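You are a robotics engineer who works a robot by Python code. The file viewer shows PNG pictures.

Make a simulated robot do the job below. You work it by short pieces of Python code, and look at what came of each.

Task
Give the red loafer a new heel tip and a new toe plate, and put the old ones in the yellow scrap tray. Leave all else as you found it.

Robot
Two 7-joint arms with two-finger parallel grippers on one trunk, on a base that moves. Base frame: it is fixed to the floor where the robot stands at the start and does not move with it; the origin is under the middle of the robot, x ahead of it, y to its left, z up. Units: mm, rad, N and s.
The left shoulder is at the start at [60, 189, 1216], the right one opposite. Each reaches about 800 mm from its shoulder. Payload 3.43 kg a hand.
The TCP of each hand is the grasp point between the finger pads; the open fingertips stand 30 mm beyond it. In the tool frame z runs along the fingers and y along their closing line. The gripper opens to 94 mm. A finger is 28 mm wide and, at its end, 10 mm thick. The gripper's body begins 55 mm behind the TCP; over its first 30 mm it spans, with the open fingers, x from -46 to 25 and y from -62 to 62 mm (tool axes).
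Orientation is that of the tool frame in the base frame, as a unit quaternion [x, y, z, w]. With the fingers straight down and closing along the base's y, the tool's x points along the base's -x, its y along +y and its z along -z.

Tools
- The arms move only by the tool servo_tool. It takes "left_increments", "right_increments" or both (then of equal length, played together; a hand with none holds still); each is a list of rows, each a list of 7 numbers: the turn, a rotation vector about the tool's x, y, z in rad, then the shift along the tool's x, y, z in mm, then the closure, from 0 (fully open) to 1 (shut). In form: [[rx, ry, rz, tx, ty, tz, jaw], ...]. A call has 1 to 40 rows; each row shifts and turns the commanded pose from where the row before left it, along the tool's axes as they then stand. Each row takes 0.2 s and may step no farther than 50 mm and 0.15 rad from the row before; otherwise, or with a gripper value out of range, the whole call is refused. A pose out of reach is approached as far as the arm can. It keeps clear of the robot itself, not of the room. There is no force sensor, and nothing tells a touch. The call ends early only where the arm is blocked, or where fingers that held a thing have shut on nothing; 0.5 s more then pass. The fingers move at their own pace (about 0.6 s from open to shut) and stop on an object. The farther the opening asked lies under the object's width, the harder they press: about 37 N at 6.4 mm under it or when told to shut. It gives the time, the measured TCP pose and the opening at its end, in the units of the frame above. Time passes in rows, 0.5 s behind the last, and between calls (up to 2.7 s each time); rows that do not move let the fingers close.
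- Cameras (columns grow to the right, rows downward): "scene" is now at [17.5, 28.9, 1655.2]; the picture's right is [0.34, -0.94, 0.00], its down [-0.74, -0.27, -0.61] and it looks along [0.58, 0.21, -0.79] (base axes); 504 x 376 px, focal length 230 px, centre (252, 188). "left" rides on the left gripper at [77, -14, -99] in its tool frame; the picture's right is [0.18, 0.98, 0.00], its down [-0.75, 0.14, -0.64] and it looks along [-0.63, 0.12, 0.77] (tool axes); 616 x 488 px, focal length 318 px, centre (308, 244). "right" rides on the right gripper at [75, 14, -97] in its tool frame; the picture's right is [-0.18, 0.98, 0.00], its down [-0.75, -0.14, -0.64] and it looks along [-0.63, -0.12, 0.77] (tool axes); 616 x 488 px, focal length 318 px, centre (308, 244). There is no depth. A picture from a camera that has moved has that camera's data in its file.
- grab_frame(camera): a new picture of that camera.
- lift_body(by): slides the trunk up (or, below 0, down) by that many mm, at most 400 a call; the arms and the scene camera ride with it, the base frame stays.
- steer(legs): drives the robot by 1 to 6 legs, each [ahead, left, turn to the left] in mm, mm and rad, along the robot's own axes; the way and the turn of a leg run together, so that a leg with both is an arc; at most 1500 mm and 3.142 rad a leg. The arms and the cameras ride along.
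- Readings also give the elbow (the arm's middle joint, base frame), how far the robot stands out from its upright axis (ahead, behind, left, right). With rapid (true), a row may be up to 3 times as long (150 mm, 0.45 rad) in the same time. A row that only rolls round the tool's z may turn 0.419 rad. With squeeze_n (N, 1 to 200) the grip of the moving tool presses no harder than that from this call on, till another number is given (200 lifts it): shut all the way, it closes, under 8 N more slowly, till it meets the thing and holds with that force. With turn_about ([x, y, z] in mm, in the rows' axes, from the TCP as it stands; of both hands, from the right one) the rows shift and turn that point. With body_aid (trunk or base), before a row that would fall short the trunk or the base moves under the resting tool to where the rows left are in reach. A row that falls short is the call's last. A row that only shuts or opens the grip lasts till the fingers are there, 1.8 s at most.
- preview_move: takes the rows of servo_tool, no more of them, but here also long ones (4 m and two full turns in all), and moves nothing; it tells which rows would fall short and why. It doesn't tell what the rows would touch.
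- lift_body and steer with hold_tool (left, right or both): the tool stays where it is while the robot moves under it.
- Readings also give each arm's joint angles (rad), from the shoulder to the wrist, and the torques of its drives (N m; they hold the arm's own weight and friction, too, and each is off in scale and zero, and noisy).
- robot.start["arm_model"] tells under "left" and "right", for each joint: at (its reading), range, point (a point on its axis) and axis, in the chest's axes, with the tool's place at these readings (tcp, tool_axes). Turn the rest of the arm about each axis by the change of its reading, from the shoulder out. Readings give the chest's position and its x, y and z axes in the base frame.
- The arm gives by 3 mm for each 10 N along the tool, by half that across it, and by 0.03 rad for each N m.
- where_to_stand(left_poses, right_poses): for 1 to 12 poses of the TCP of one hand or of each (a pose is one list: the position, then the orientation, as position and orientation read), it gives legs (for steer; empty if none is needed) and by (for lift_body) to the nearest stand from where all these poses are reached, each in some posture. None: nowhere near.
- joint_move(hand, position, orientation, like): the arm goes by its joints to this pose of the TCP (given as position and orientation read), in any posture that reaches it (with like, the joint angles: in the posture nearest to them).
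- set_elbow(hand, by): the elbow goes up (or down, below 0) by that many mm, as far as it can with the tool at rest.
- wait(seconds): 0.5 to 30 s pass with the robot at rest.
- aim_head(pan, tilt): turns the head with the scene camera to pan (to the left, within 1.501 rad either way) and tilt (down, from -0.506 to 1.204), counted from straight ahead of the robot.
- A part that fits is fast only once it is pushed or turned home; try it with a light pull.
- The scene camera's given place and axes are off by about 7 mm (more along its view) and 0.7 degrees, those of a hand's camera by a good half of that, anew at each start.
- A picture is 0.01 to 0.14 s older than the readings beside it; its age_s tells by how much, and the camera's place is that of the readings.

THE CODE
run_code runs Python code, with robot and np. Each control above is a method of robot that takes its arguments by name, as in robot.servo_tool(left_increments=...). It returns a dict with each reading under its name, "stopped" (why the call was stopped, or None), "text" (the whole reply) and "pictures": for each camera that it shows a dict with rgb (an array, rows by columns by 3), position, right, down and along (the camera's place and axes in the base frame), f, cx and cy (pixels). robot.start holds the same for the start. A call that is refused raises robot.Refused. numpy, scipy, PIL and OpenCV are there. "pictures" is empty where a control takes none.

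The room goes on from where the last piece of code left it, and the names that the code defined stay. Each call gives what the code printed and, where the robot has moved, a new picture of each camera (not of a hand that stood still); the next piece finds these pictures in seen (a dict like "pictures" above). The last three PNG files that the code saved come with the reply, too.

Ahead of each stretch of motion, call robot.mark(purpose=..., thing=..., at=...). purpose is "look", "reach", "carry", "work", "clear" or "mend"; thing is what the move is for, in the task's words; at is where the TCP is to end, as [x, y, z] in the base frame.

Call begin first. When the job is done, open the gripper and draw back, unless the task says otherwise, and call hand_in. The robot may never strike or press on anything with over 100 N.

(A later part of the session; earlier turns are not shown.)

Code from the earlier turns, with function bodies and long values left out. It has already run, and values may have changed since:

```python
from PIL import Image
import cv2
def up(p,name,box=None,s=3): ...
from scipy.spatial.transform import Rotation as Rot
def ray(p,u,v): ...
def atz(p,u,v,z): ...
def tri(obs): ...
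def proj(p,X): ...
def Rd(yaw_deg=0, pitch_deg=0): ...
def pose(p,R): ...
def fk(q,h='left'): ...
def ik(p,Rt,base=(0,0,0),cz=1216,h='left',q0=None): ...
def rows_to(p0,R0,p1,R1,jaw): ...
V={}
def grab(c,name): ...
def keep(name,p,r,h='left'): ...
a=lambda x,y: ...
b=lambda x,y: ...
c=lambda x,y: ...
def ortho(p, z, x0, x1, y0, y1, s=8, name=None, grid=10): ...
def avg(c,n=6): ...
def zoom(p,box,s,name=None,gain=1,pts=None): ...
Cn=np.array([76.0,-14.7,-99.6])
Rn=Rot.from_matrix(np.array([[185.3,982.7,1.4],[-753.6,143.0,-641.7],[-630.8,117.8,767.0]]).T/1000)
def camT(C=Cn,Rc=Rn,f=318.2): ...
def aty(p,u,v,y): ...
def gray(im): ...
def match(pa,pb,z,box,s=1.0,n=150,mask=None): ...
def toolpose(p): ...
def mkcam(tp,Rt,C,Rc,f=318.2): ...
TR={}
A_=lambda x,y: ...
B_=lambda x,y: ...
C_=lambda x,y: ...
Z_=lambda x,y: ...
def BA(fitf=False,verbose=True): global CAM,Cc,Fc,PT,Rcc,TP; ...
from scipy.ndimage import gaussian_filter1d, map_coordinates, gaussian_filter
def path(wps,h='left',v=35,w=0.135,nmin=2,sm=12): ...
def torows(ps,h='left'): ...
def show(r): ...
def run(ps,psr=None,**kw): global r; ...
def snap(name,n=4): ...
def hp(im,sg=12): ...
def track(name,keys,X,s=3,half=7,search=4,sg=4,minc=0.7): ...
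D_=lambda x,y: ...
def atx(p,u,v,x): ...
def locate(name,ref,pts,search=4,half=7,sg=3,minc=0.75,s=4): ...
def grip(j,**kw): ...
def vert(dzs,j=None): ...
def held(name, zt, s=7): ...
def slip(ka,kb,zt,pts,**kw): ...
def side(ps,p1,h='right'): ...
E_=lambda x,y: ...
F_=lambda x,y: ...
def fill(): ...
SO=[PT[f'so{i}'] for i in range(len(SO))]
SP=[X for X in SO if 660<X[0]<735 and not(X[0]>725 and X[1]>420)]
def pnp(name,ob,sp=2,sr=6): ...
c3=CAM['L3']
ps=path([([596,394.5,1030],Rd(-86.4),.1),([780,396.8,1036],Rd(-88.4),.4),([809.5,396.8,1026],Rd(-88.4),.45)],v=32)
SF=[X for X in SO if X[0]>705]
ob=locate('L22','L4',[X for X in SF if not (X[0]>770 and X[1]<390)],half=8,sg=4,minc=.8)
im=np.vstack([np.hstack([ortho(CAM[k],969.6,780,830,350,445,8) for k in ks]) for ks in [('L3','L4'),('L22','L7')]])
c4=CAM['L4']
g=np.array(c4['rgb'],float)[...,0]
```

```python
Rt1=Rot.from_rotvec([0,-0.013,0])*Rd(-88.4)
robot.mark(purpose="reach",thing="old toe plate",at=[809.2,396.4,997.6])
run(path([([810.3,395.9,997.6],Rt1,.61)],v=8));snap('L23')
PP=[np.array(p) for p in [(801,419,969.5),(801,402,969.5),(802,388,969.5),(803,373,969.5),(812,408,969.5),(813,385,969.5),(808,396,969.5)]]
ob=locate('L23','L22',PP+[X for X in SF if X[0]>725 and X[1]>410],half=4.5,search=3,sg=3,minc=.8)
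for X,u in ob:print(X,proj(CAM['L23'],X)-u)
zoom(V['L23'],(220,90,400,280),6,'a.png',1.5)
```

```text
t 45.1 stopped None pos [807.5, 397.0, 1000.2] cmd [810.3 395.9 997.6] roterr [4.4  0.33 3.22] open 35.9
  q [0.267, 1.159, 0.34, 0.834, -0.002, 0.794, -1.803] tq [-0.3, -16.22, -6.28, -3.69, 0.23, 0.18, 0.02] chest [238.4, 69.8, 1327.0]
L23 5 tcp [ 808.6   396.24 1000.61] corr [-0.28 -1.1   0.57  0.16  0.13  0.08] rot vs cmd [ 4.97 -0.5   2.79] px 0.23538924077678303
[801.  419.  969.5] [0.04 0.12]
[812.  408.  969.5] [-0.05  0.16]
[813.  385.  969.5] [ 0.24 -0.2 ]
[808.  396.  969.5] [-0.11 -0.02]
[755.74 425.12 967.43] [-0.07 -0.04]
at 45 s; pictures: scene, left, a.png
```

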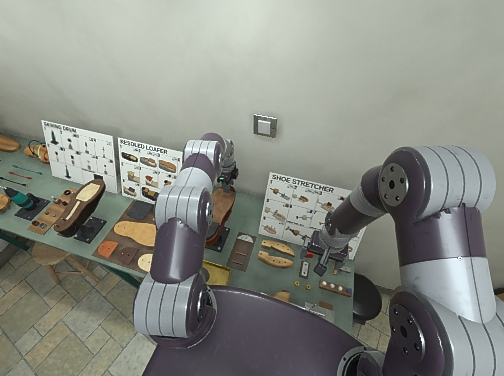

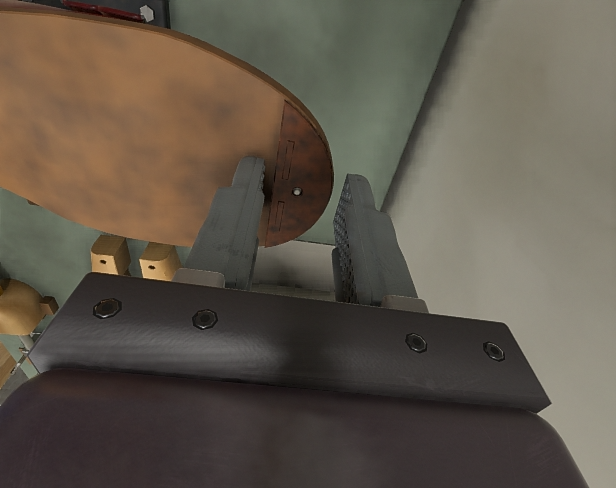

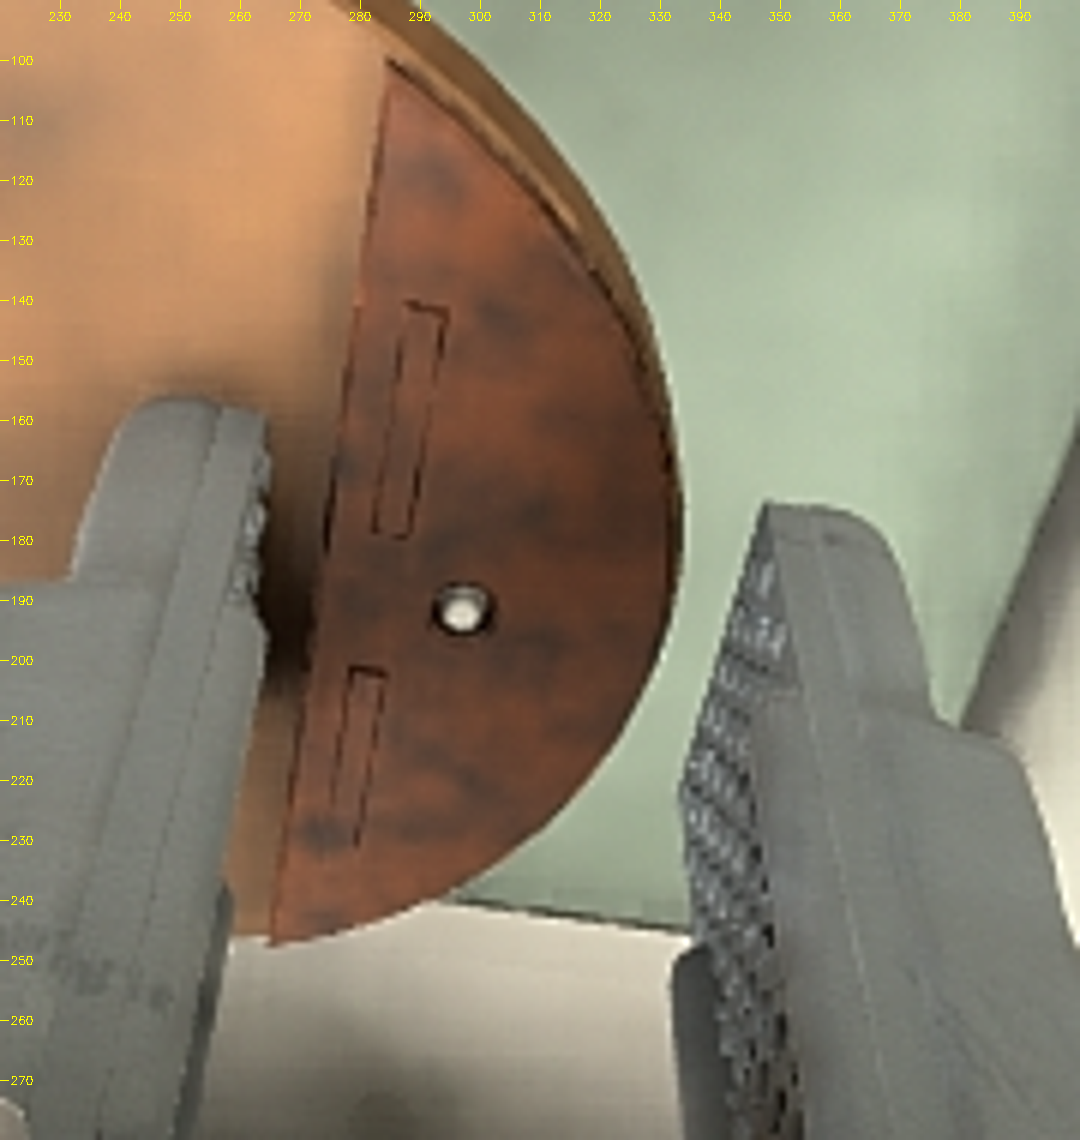

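```python
T=camT(Cc,Rcc);print(aty(T,347.3,173.5,17.95),aty(T,333,221,17.95),aty(T,264.3,159,-17.95))
Rt1=Rot.from_rotvec([-0.003,-0.020,0])*Rd(-88.4)
run(path([([810.6,395.9,995.0],Rt1,.61)],v=8));snap('L24')
PT2=PP+[X for X in SF if X[0]>725 and X[1]>410]
ob=locate('L24','L23',PT2,half=4.5,search=3,sg=3,minc=.8)
zoom(V['L24'],(220,90,400,280),6,'a.png',1.5)
```

```text
[14.26 17.95 28.35] [-12.45  17.95  29.1 ] [ 20.42 -17.95  15.74]
t 45.8 stopped None pos [807.6, 397.2, 1000.2] cmd [810.6 395.9 995. ] roterr [0.34 5.82 3.18] open 36.6
  q [0.271, 1.162, 0.337, 0.829, 0.009, 0.798, -1.813] tq [0.52, -14.21, -5.33, -3.25, -0.09, -0.5, 0.1] chest [237.0, 68.8, 1326.8]
L24 7 tcp [ 808.7   396.46 1000.66] corr [ 0.17 -0.65  0.82  0.17  0.37  0.74] rot vs cmd [0.3  4.95 3.58] px 0.15115224851888343
at 46 s; pictures: scene, a.png
```

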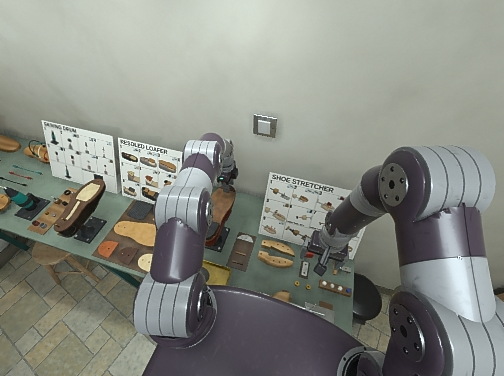

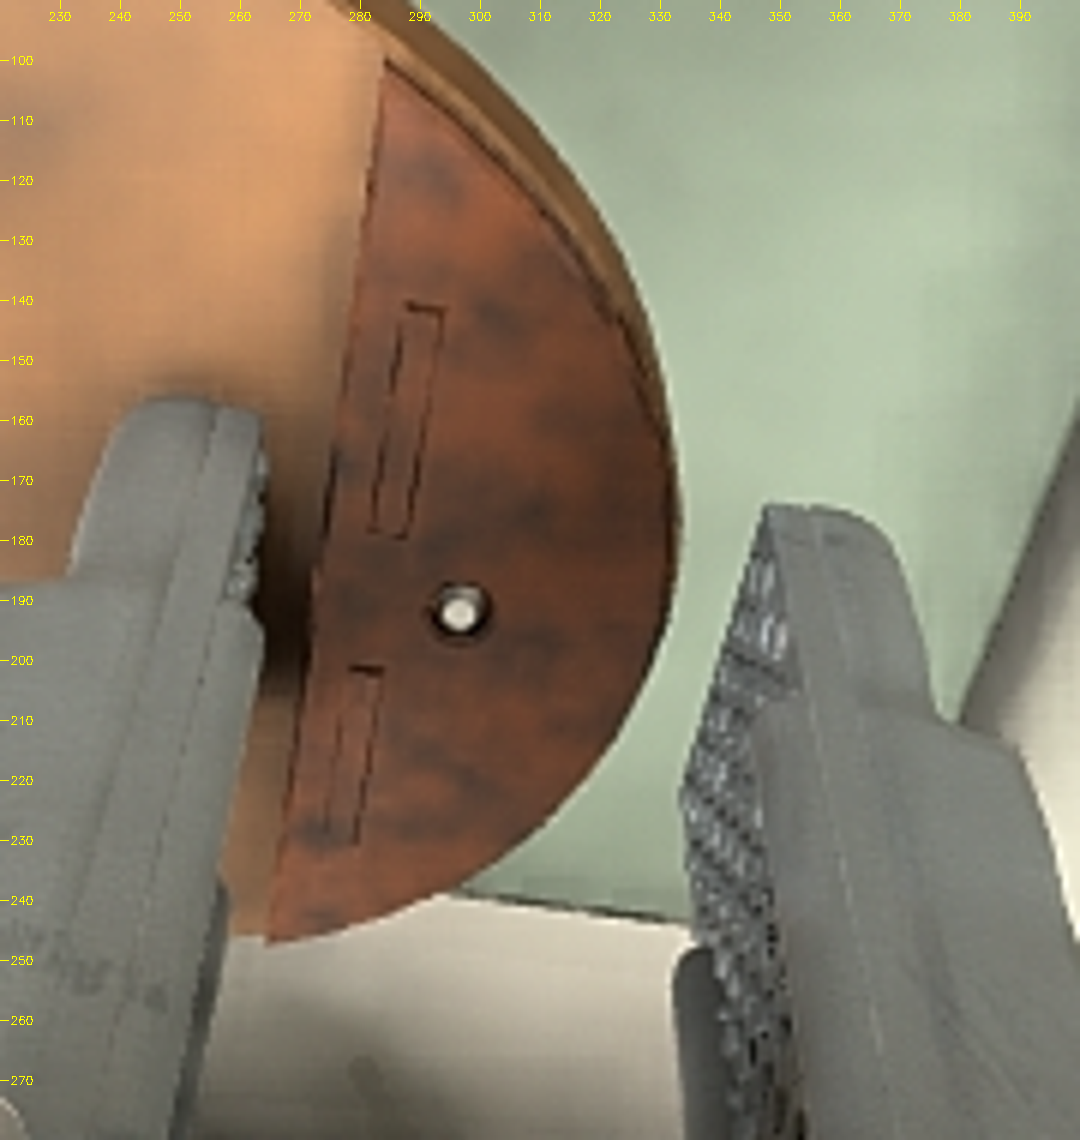

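```python
Rt1=Rot.from_rotvec([-0.002,-0.015,0])*Rd(-88.4)
robot.mark(purpose="reach",thing="old toe plate",at=[809.2,396.4,1000])
run(path([([810.6,395.9,1000.0],Rt1,.61)],v=8));snap('L25')
ob=locate('L25','L23',PT2,half=4.5,search=3,sg=3,minc=.8)
grip(1.0);snap('L26')
ob=locate('L26','L23',PT2,half=4.5,search=3,sg=3,minc=.7)
zoom(V['L26'],(220,90,400,280),6,'a.png',1.5)
```

```text
t 46.6 stopped None pos [809.3, 395.4, 1000.2] cmd [ 810.6  395.9 1000. ] roterr [2.09 6.52 3.2 ] open 36.6
  q [0.269, 1.164, 0.333, 0.827, 0.003, 0.806, -1.806] tq [0.04, -19.65, -7.23, -4.75, 0.25, -0.27, 0.0] chest [238.6, 69.2, 1326.3]
L25 5 tcp [ 809.29  396.24 1000.55] corr [-0.88 -0.07  0.48  0.31  0.5   0.82] rot vs cmd [2.45 6.63 3.95] px 0.2019701495221966
t 47.2 stopped None pos [809.0, 395.3, 1000.5] cmd [ 810.6  395.9 1000. ] roterr [3.57 2.3  3.21] open 26.6
  q [0.267, 1.157, 0.34, 0.834, 0.002, 0.796, -1.808] tq [-0.23, -19.2, -7.79, -5.37, 0.17, -0.35, 0.05] chest [238.6, 69.2, 1326.4]
L26 6 tcp [ 808.71  396.2  1000.58] corr [-1.27  0.31  0.4   0.12  0.02 -0.14] rot vs cmd [3.04 1.46 2.48] px 0.7661038506040541
at 47 s; pictures: scene, left, a.png
```

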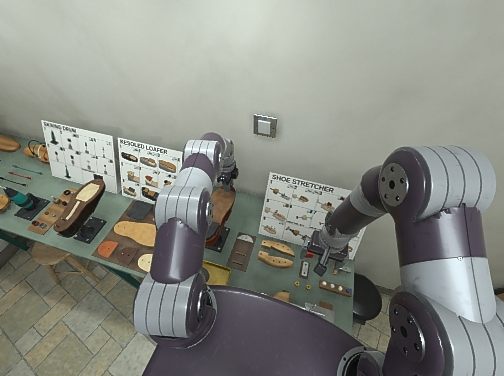

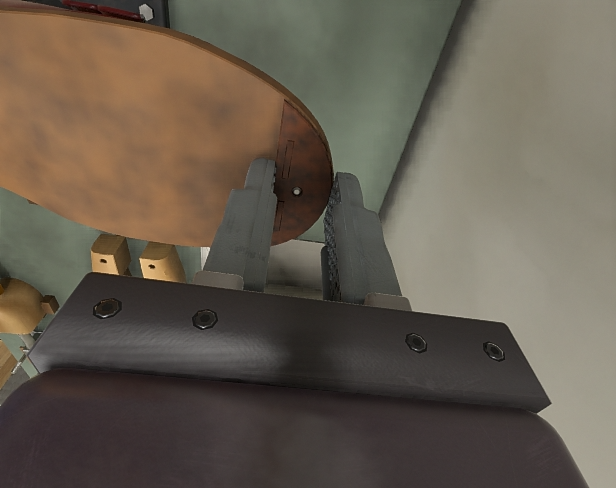

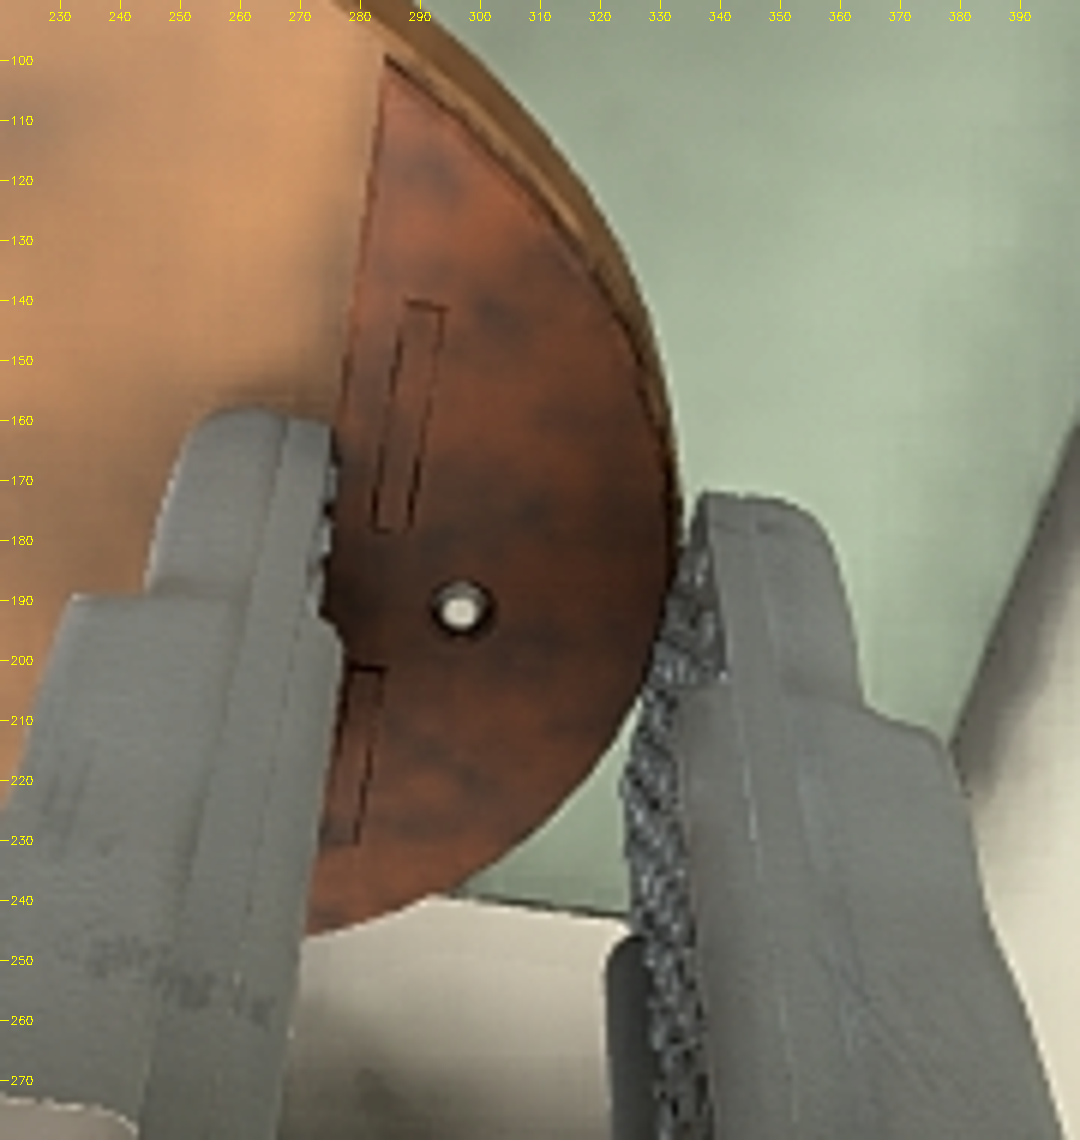

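```python
robot.mark(purpose="work",thing="old toe plate",at=[809.2,396.4,1025])
run(vert([1.5,2,2,2.2,2.3]));snap('L27')
Image.fromarray(np.hstack([zoom(V[k],(220,70,380,270),4,None,1.5) for k in('L26','L27')])).save('a.png')
```

```text
t 48.7 stopped None pos [809.0, 395.8, 1009.7] cmd [ 810.6  395.9 1010. ] roterr [2.13 3.69 3.2 ] open 26.6
  q [0.269, 1.129, 0.342, 0.852, 0.003, 0.805, -1.808] tq [0.78, -20.29, -7.21, -4.89, 0.02, -0.19, 0.03] chest [239.1, 69.2, 1326.5]
at 49 s; pictures: scene, left, a.png
```

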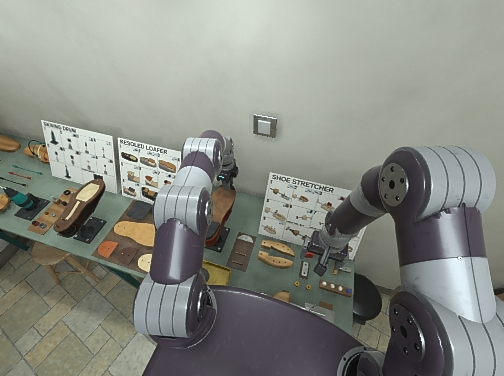

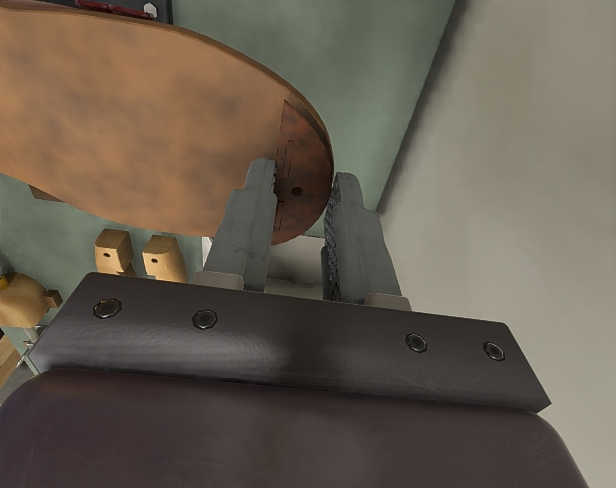

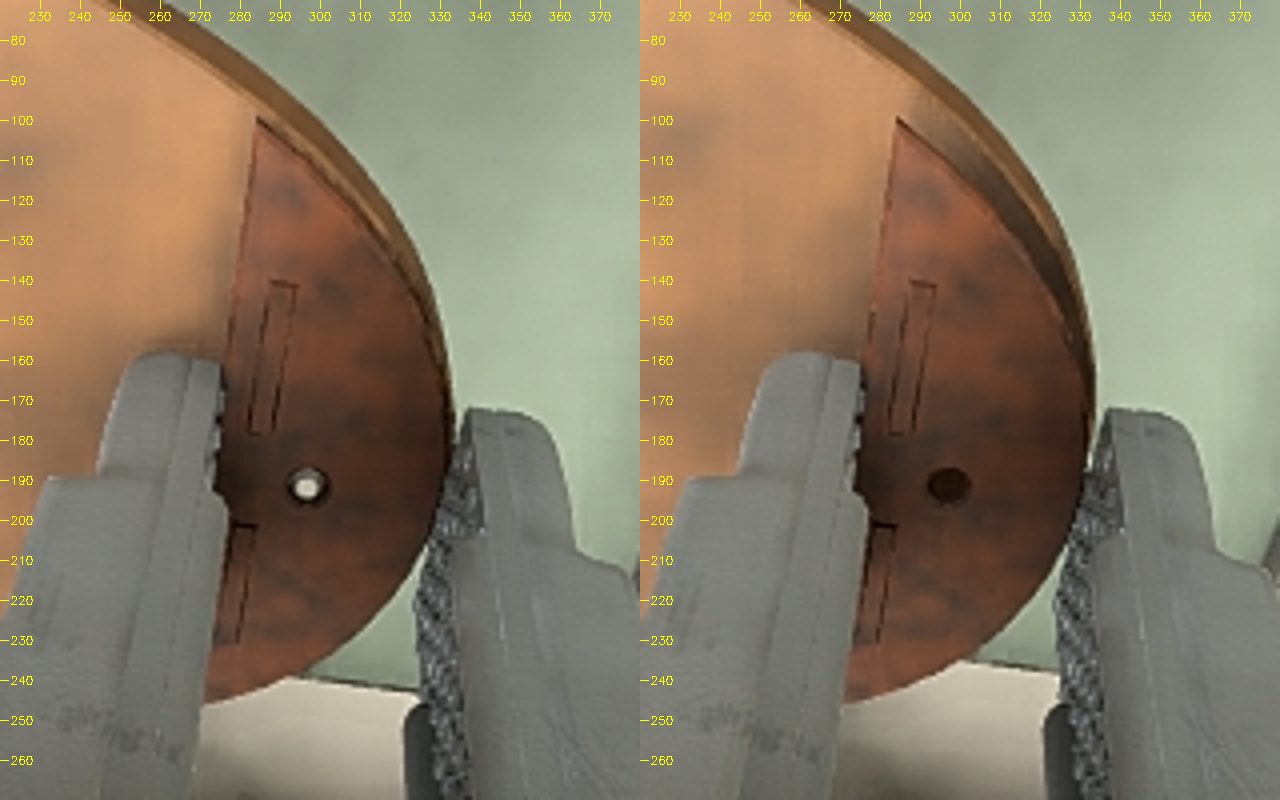

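```python
ps=path([([808,395,1035],Rd(-86),1),([490,318,1030],Rd(0),1),([467,315.5,900],Rd(28),1),([467,315.5,842],Rd(30),1)],v=38,sm=22)
pv=robot.preview_move(left_increments=torows(ps))['text'];print(len(ps),pv)
if pv.startswith('every'):
    robot.mark(purpose="carry",thing="old toe plate to the yellow scrap tray",at=[467,315.5,835])
    run(ps);snap('L28')
    ortho(CAM['L28'],806,400,540,265,440,5,'a.png')
```

```text
19 left hand would fall short: row 13 (row 13: the arm would meet the robot's body; short by 6.0 mm and 0.035 rad; another posture of the arm reaches the last pose; with body_aid the robot looks for a place from which the rows are in reach)
at 49 s; pictures: scene
```

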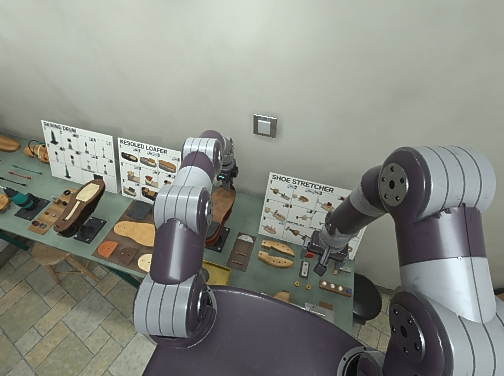

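```python
ps=path([([808,395,1035],Rd(-86),1),([610,275,1015],Rd(0),1),([515,280,915],Rd(28),1),([467,315.5,880],Rd(32),1),([467,315.5,842],Rd(32),1)],v=38,sm=14)
pv=robot.preview_move(left_increments=torows(ps))['text'];print(len(ps),pv)
if pv.startswith('every'):
    robot.mark(purpose="carry",thing="old toe plate to the yellow scrap tray",at=[467,315.5,835])
    run(ps);snap('L28')
    ortho(CAM['L28'],808,400,540,265,440,5,'a.png')
```

```text
21 every row is in reach
t 53.4 stopped None pos [466.6, 314.7, 844.7] cmd [467.  315.5 842. ] roterr [3.29 3.03 9.08] open 26.6
  q [0.328, 0.922, 1.171, 1.429, 0.007, -0.379, 0.236] tq [0.68, -11.28, -2.1, 2.15, -0.1, -0.1, 0.04] chest [237.2, 70.1, 1325.5]
at 53 s; pictures: scene, left, a.png
```

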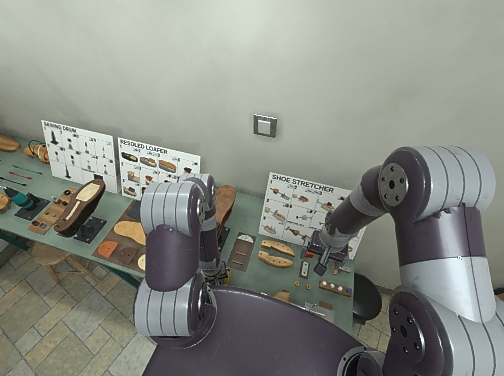

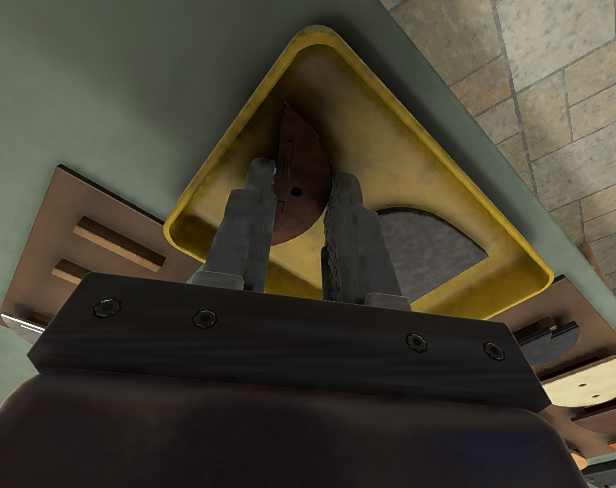

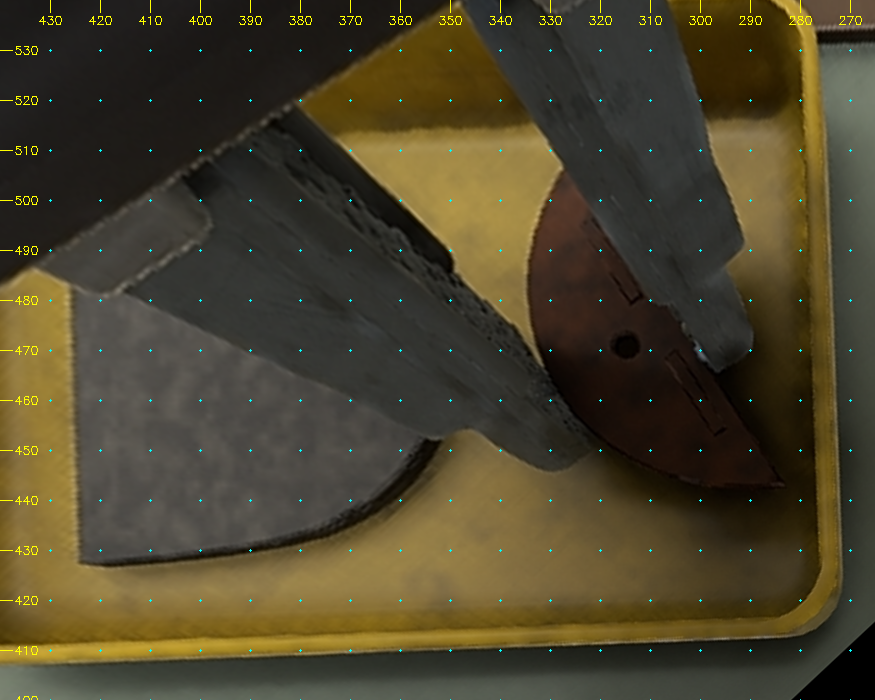

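```python
robot.mark(purpose="carry",thing="old toe plate to the yellow scrap tray",at=[467,317,835])
run(path([([467,317.5,833.0],Rd(32),1)],v=8))
robot.mark(purpose="clear",thing="old toe plate",at=[467,316,885])
grip(0.6);snap('L29')
ps=path([([467,317,882],Rd(33),.6),([520,278,895],Rd(75),.58),([679.2,269.4,885],Rd(91.8),.55),([679.2,269.4,868],Rd(91.8),.55)],sm=12)
pv=robot.preview_move(left_increments=torows(ps))['text'];print(len(ps),pv)
if pv.startswith('every'):
    robot.mark(purpose="reach",thing="new toe plate",at=[679.2,269.2,844])
    run(ps);snap('L30')
    zoom(V['L30'],(220,70,400,260),6,'b.png',1.0)
Image.fromarray(V['L29']['rgb']).save('a.png')
```

```text
t 54.2 stopped None pos [465.0, 316.4, 835.3] cmd [467.  317.5 833. ] roterr [0.82 4.4  9.08] open 26.6
  q [0.335, 0.963, 1.168, 1.393, 0.009, -0.38, 0.225] tq [0.65, -10.67, -2.48, 1.46, -0.04, 0.02, 0.0] chest [237.0, 70.0, 1325.5]
t 54.8 stopped None pos [464.9, 316.7, 835.3] cmd [467.  317.5 833. ] roterr [-1.65  5.77  9.08] open 37.4
  q [0.339, 0.962, 1.166, 1.393, 0.005, -0.377, 0.223] tq [0.59, -10.88, -2.26, 1.71, 0.05, -0.07, 0.05] chest [237.1, 70.0, 1325.5]
14 every row is in reach
t 58.1 stopped None pos [678.1, 268.1, 868.5] cmd [679.2 269.4 868. ] roterr [ 4.26 -1.35  2.53] open 40.3
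  q [0.031, 1.112, 0.634, 1.203, -0.024, 0.192, 1.599] tq [0.7, -16.67, -5.27, -1.75, 0.03, -0.13, -0.01] chest [237.8, 68.5, 1324.8]
at 58 s; pictures: scene, left, b.png, a.png
```

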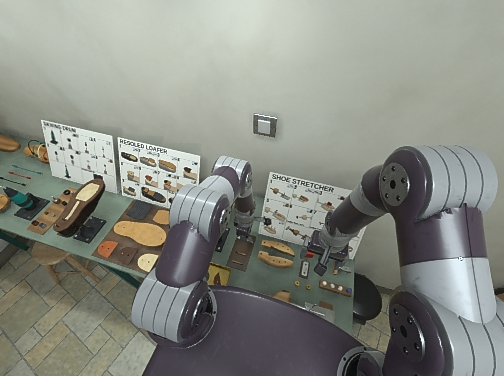

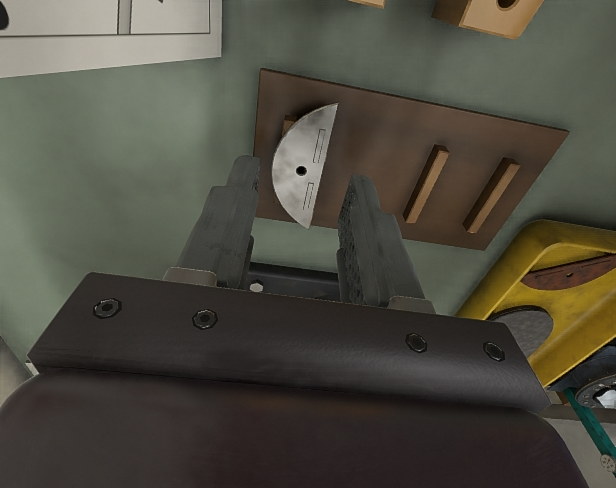

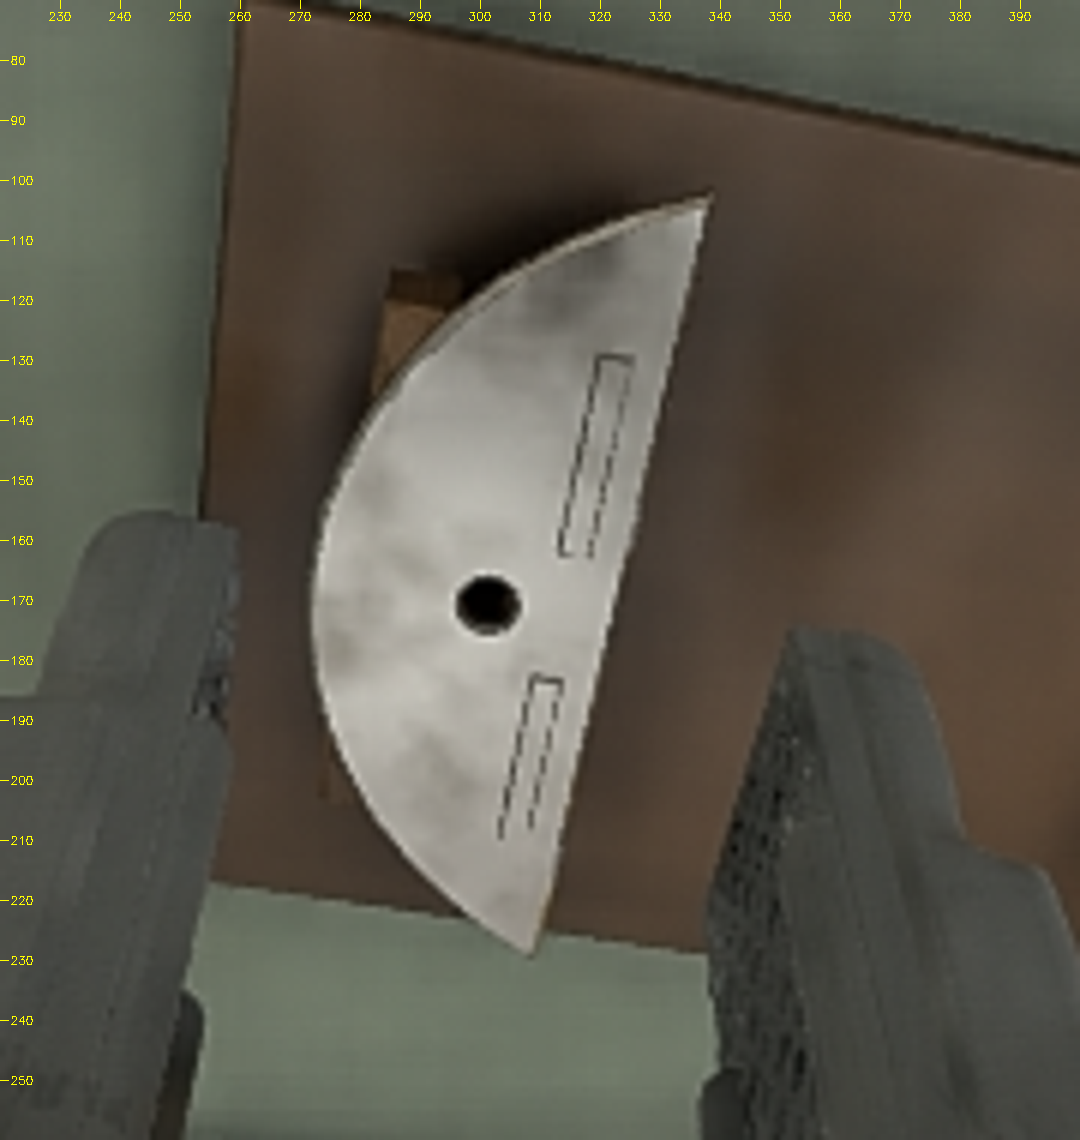

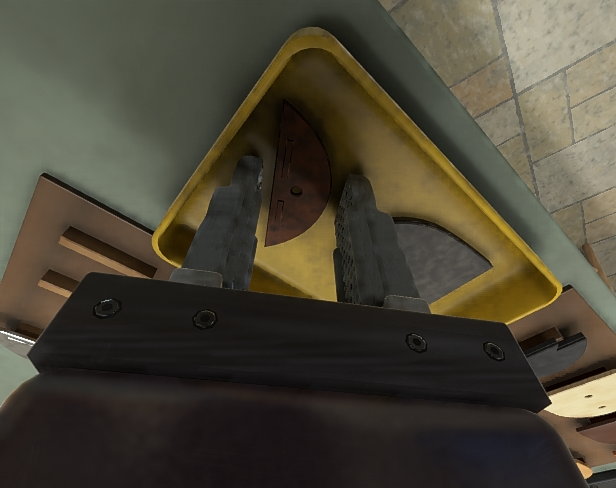

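```python
def crops(items,name,s=14,h=14):
    ims=[]
    for k,u,v,g in items:
        u,v=int(u),int(v);im=zoom(V[k],(u-h,v-h,u+h,v+h),s,None,g);cv2.putText(im,k,(im.shape[1]-50,im.shape[0]-8),0,0.5,(0,255,255));ims.append(im)
    while len(ims)%4:ims.append(ims[0]*0)
    Image.fromarray(np.vstack([np.hstack(ims[i:i+4]) for i in range(0,len(ims),4)])).save(name)
crops([('L30',337,104,1.2),('L30',308,228,1.2),('L30',301,171,1.1),('L11',202,55,1),('L25',284,101,1.8),('L25',264,246,1.8),('L22',290,89,1.8),('L22',271,221,1.8),('L13',165,69,1.1),('L13',147,158,1.1),('L11',182,128,1),('L11',205,191,1)],'a.png')
im=np.vstack([ortho(CAM['L30'],812.5,660,700,225,315,14),ortho(CAM['L11'],812.5,660,700,225,315,14)]);Image.fromarray(im).save('b.png')
```

```text
at 58 s; pictures: a.png, b.png
```

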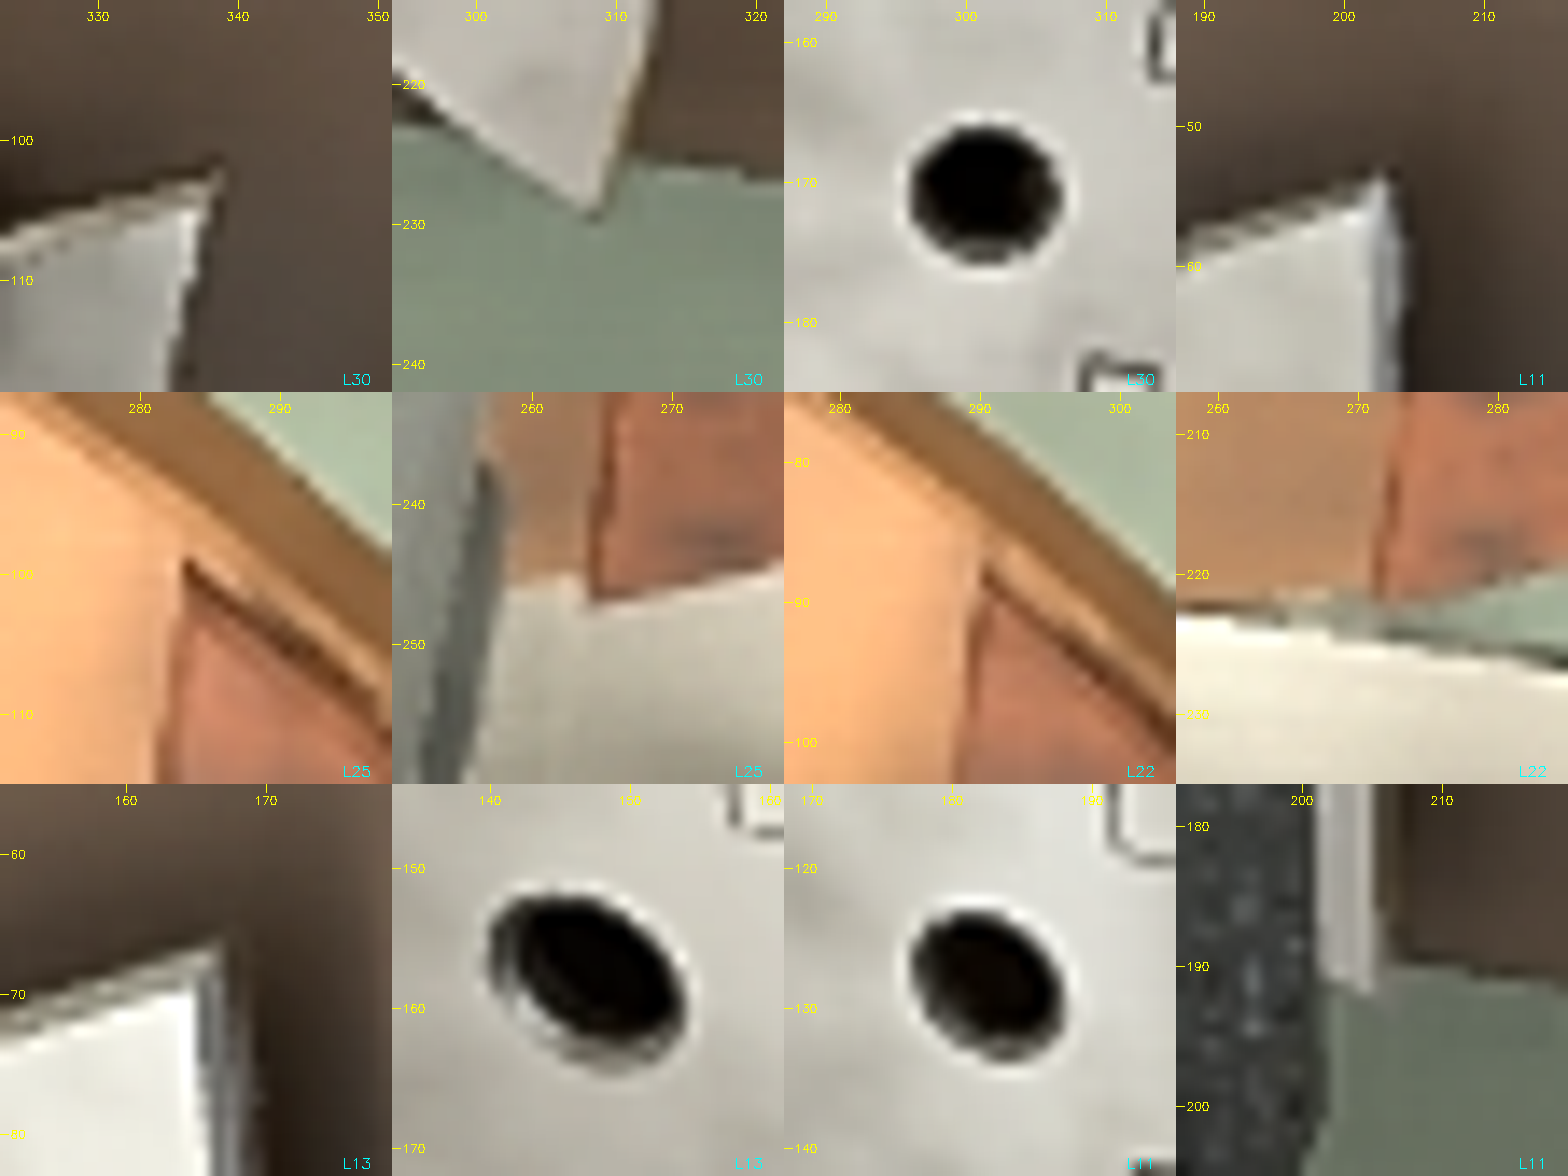

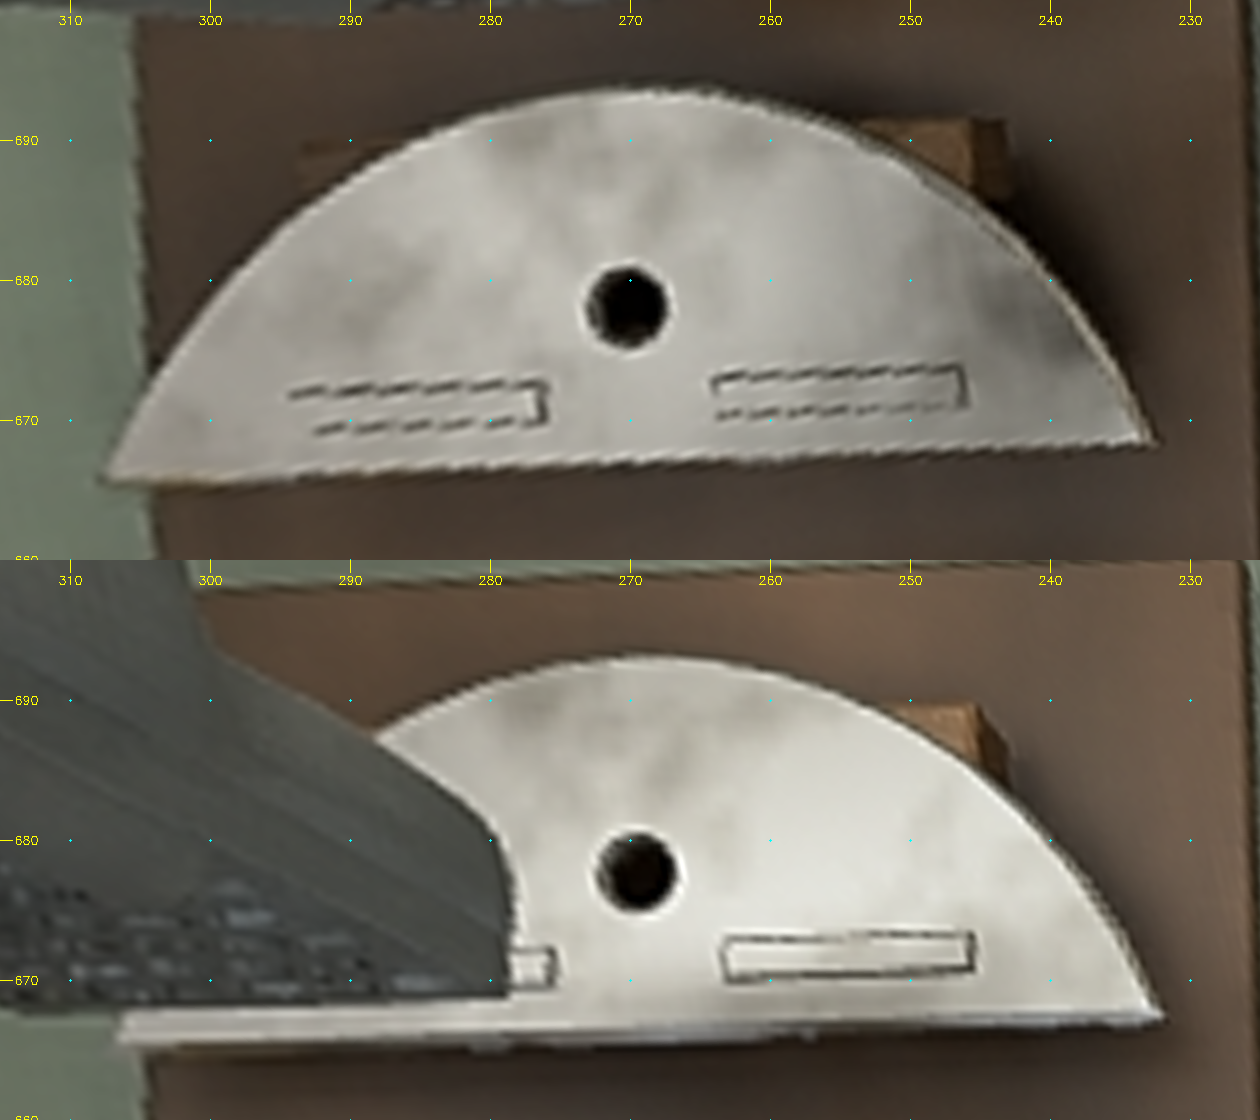

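```python
crops([('L30',261,69,1.8),('L30',568,131,1.8),('L30',485,249,1.8),('L30',256,288,1.5),('L13',68,26,1.8),('L13',479,107,1.8),('L12',77,27,1.8),('L12',485,109,1.8),('L12',175,70,1.1),('L12',154,158,1.1),('L11',127,22,1.5),('L11',450,89,1.5)],'a.png')
def pl(k,z,pts):
    X=[atz(CAM[k],*p,z) for p in pts];print(k,z,X,'len',np.linalg.norm(X[0]-X[1]).round(2),'tcp',TP[k][0]);return X
for z in(811.5,812.5,813.5):pl('L30',z,[(337.5,104.7),(308.8,229.7),(301.4,171)])
for z in(969.5,970.5):
    pl('L25',z,[(283.5,101),(264.2,247.2),(295.7,192)]);pl('L22',z,[(290.3,89),(271.3,222.2),(299.6,170.7)])
```

```text
L30 811.5 [array([668.34, 233.71, 811.5 ]), array([665.32, 308.61, 811.5 ]), array([677.89, 270.7 , 811.5 ])] len 74.96 tcp [677.94 267.65 868.67]
L30 812.5 [array([668.49, 233.44, 812.5 ]), array([665.49, 307.86, 812.5 ]), array([677.98, 270.19, 812.5 ])] len 74.48 tcp [677.94 267.65 868.67]
L30 813.5 [array([668.64, 233.17, 813.5 ]), array([665.66, 307.11, 813.5 ]), array([678.07, 269.68, 813.5 ])] len 74.0 tcp [677.94 267.65 868.67]
L25 969.5 [array([794.48, 434.15, 969.5 ]), array([796.83, 358.49, 969.5 ]), array([806.85, 395.44, 969.5 ])] len 75.7 tcp [ 809.29  396.24 1000.55]
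L22 969.5 [array([794.51, 434.05, 969.5 ]), array([797.  , 358.59, 969.5 ]), array([806.77, 395.45, 969.5 ])] len 75.5 tcp [ 807.85  397.74 1025.62]
L25 970.5 [array([794.48, 434.44, 970.5 ]), array([796.82, 359.36, 970.5 ]), array([806.75, 396.03, 970.5 ])] len 75.12 tcp [ 809.29  396.24 1000.55]
L22 970.5 [array([794.51, 434.31, 970.5 ]), array([796.98, 359.33, 970.5 ]), array([806.69, 395.95, 970.5 ])] len 75.02 tcp [ 807.85  397.74 1025.62]
at 58 s; pictures: a.png
```

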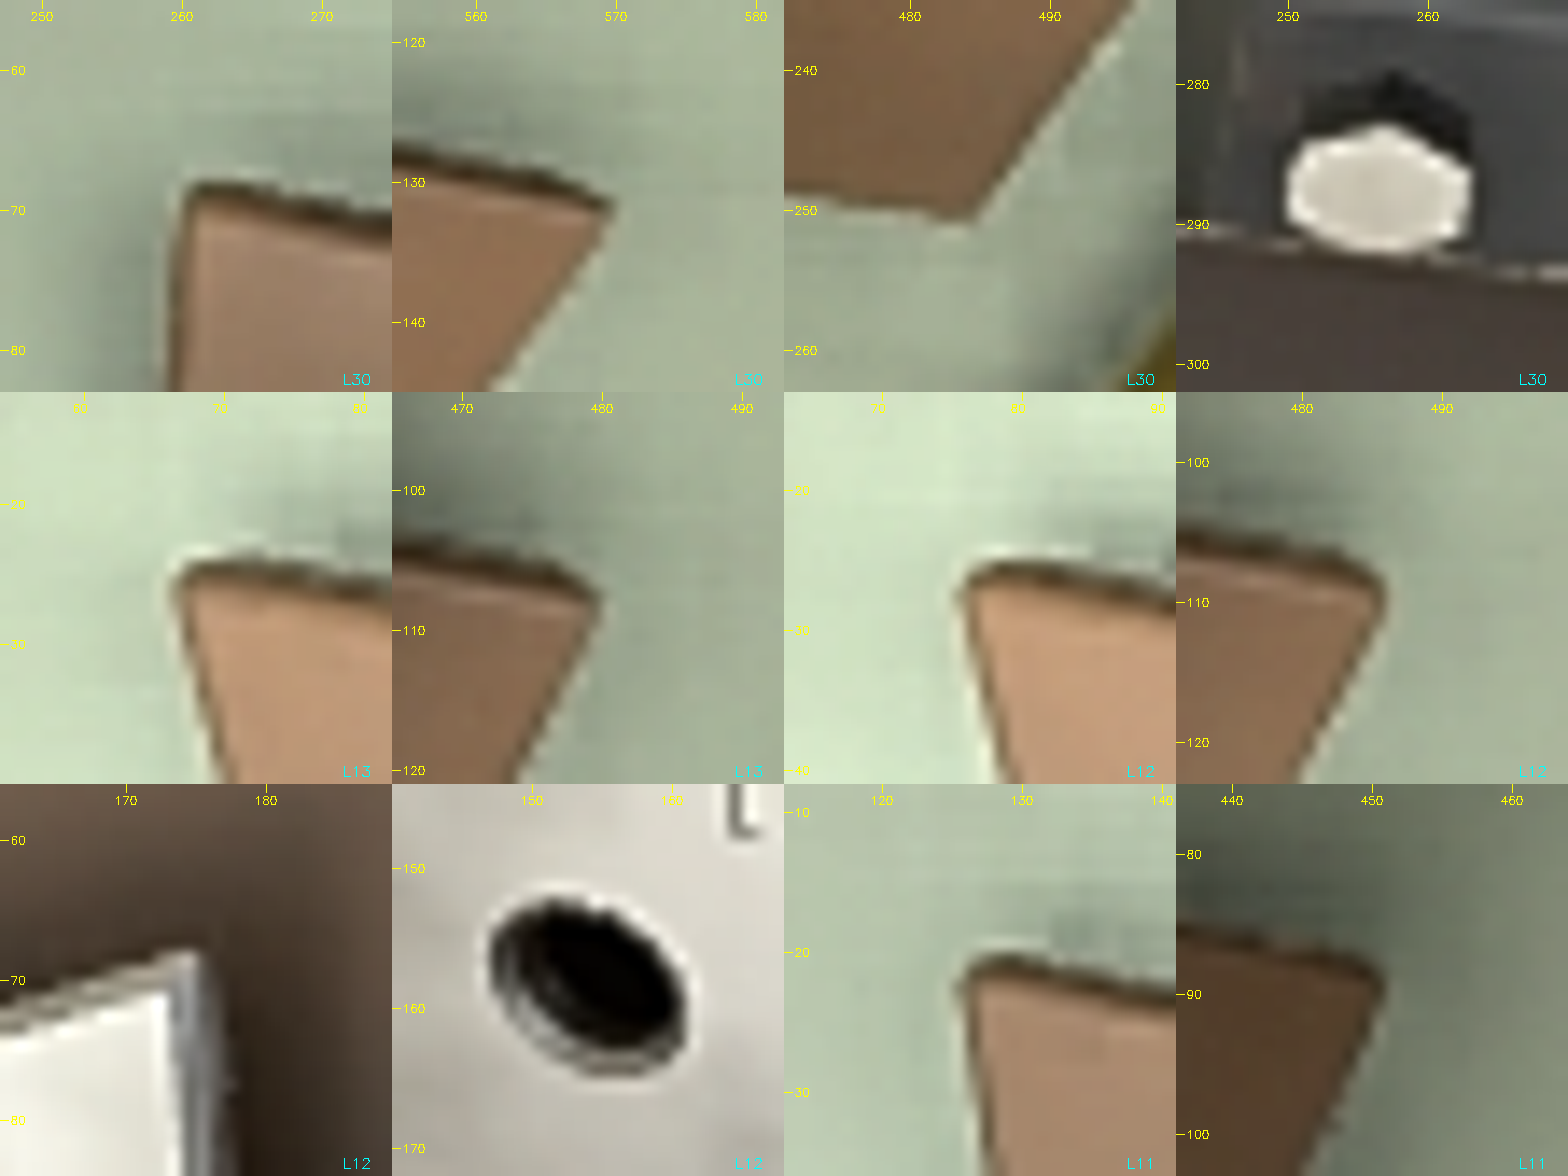

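```python
OLD={k:(dict(CAM[k]),TP[k]) for k in CAM if k in TP}
TR['mat_fr']=[o for o in TR['mat_fr'] if o[0]!='L11']+[('L11',125.7,22.2),('L30',260.0,69.6),('L13',66.3,25.8),('L12',75.7,27.0)]
TR['mat_nr']=[o for o in TR['mat_nr'] if o[0]!='L11']+[('L11',451.1,89.6),('L30',570,131.6),('L13',480.2,107.8),('L12',486.4,109.4)]
TR['hole']=[o for o in TR['hole'] if o[0]!='L11']+[('L11',182.6,128.5),('L30',301.4,171),('L13',146.9,158.2),('L12',154,158.5)]
TR['nt_r']=[('L11',202.1,56.2),('L30',337.5,104.7),('L13',164.9,69.3),('L12',173,70.7)]
TR['nt_rb']=[('L11',203.0,53.2),('L30',338.8,102.0),('L13',167,66.1),('L12',175,67.5)]
TR['nt_l']=[('L11',205.3,192.2),('L30',308.8,229.7),C_(324,422)]
TR['rib1']=[F_(485,439),('L30',220+633/6,70+355/6),('L13',95+516/8,55+389/8)]
TR['rib2']=[F_(460,655),('L30',220+558/6,70+555/6),('L13',95+501/8,55+738/8)]
TR['rib3']=[F_(499,791),('L30',220+562/6,70+680/6),('L13',95+580/8,55+951/8)]
TR['rest']=[F_(241,381),('L30',220+385/6,70+301/6),('L13',95+98/8,55+294/8)]
TR['rest2']=[E_(1075,288),('L8',45.7,266.5)]
BA(verbose=False);fill()
print(Cc-Cn,(Rn.inv()*Rcc).as_rotvec()*1000)
for n in('mat_fr','mat_nr','hole','nt_r','nt_rb','nt_l','rib1','rib2','rib3','rest','rest2','nh_r','nh_l'):print(n,PT[n],[np.linalg.norm(proj(CAM[k],PT[n])-[u,v]).round(2).item() for k,u,v in TR[n]])
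for k in('L11','L12','L13','L30'):print(k,TP[k][0],(TP[k][1]*Rd(91.8).inv()).as_rotvec()*1000)
for z in(811.5,812.5,813.5):pl('L30',z,[(337.5,104.7),(308.8,229.7),(301.4,171)])
print(np.mean([PT[f'ht{i}'] for i in range(10)],0),np.mean([PT[f'so{i}'] for i in range(5,15)],0))
```

```text
[0.02 3.18 0.3 ] [0.9  2.37 2.06]
mat_fr [705.35 229.25 801.44] [0.27, 0.49, 0.17, 0.44, 0.23, 0.11, 0.23]
mat_nr [542.   223.39 801.02] [0.09, 0.24, 0.05, 0.18, 0.12, 0.57, 0.08, 0.27]
hole [677.17 269.54 813.67] [0.13, 0.21, 0.18, 0.13, 0.08, 0.05, 0.11]
nt_r [667.63 233.19 813.32] [0.41, 0.15, 0.27, 0.19]
nt_rb [667.24 232.2  812.33] [0.24, 0.1, 0.19, 0.1]
nt_l [664.9  307.12 813.19] [0.56, 0.38, 0.41]
rib1 [670.27 245.44 813.74] [0.13, 0.29, 0.19]
rib2 [672.3  263.41 814.02] [0.18, 0.05, 0.13]
rib3 [669.14 275.26 813.76] [0.14, 0.07, 0.08]
rest [690.51 246.49 810.28] [0.27, 0.22, 0.05]
rest2 [562.32 242.88 809.5 ] [0.26, 0.46]
nh_r [575.68 235.28 815.8 ] [0.06, 0.39, 0.3, 0.35, 0.05, 0.29]
nh_l [573.26 308.68 815.34] [0.22, 0.37, 0.54, 0.25, 0.13]
L11 [612.   271.23 883.02] [ 1.33  0.26 -0.33]
L12 [612.31 273.49 842.4 ] [ 0.3   6.12 -1.74]
L13 [609.77 273.49 842.1 ] [-2.15 10.92 -2.12]
L30 [677.06 267.82 868.42] [4.27 0.91 0.4 ]
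L30 811.5 [array([667.37, 233.75, 811.5 ]), array([664.42, 308.58, 811.5 ]), array([676.95, 270.68, 811.5 ])] len 74.89 tcp [677.06 267.82 868.42]
L30 812.5 [array([667.52, 233.48, 812.5 ]), array([664.59, 307.83, 812.5 ]), array([677.04, 270.18, 812.5 ])] len 74.41 tcp [677.06 267.82 868.42]
L30 813.5 [array([667.67, 233.21, 813.5 ]), array([664.76, 307.08, 813.5 ]), array([677.13, 269.67, 813.5 ])] len 73.93 tcp [677.06 267.82 868.42]
[596.96 393.65 971.26] [743.64 400.78 967.25]
at 58 s; pictures: none, as the robot has not moved
```

```python
for k in('L22','L23','L25','L26'):CAM[k],TP[k]=OLD[k]
slip('L28','L29',31.1,[(-7,22),(-5,8),(-1,0),(4,12),(4,-11),(-2,-22)],half=4,search=4,minc=.5)
im=np.vstack([np.clip(ortho(CAM['L25'],969.8,790,828,350.5,440.5,14)*1.8,0,255).astype(np.uint8),ortho(CAM['L30'],813.6,660.3,698.3,224.6,314.6,14)]);Image.fromarray(im).save('a.png')
Image.fromarray(np.hstack([zoom(V[k],(250,90,350,255),7,None,3.5) for k in('L28','L29')])).save('b.png')
```

```text
slip 6 [  0.04  -1.08  -2.44 -45.03 -61.53   6.88] 0.4378909855297195
at 58 s; pictures: a.png, b.png
```

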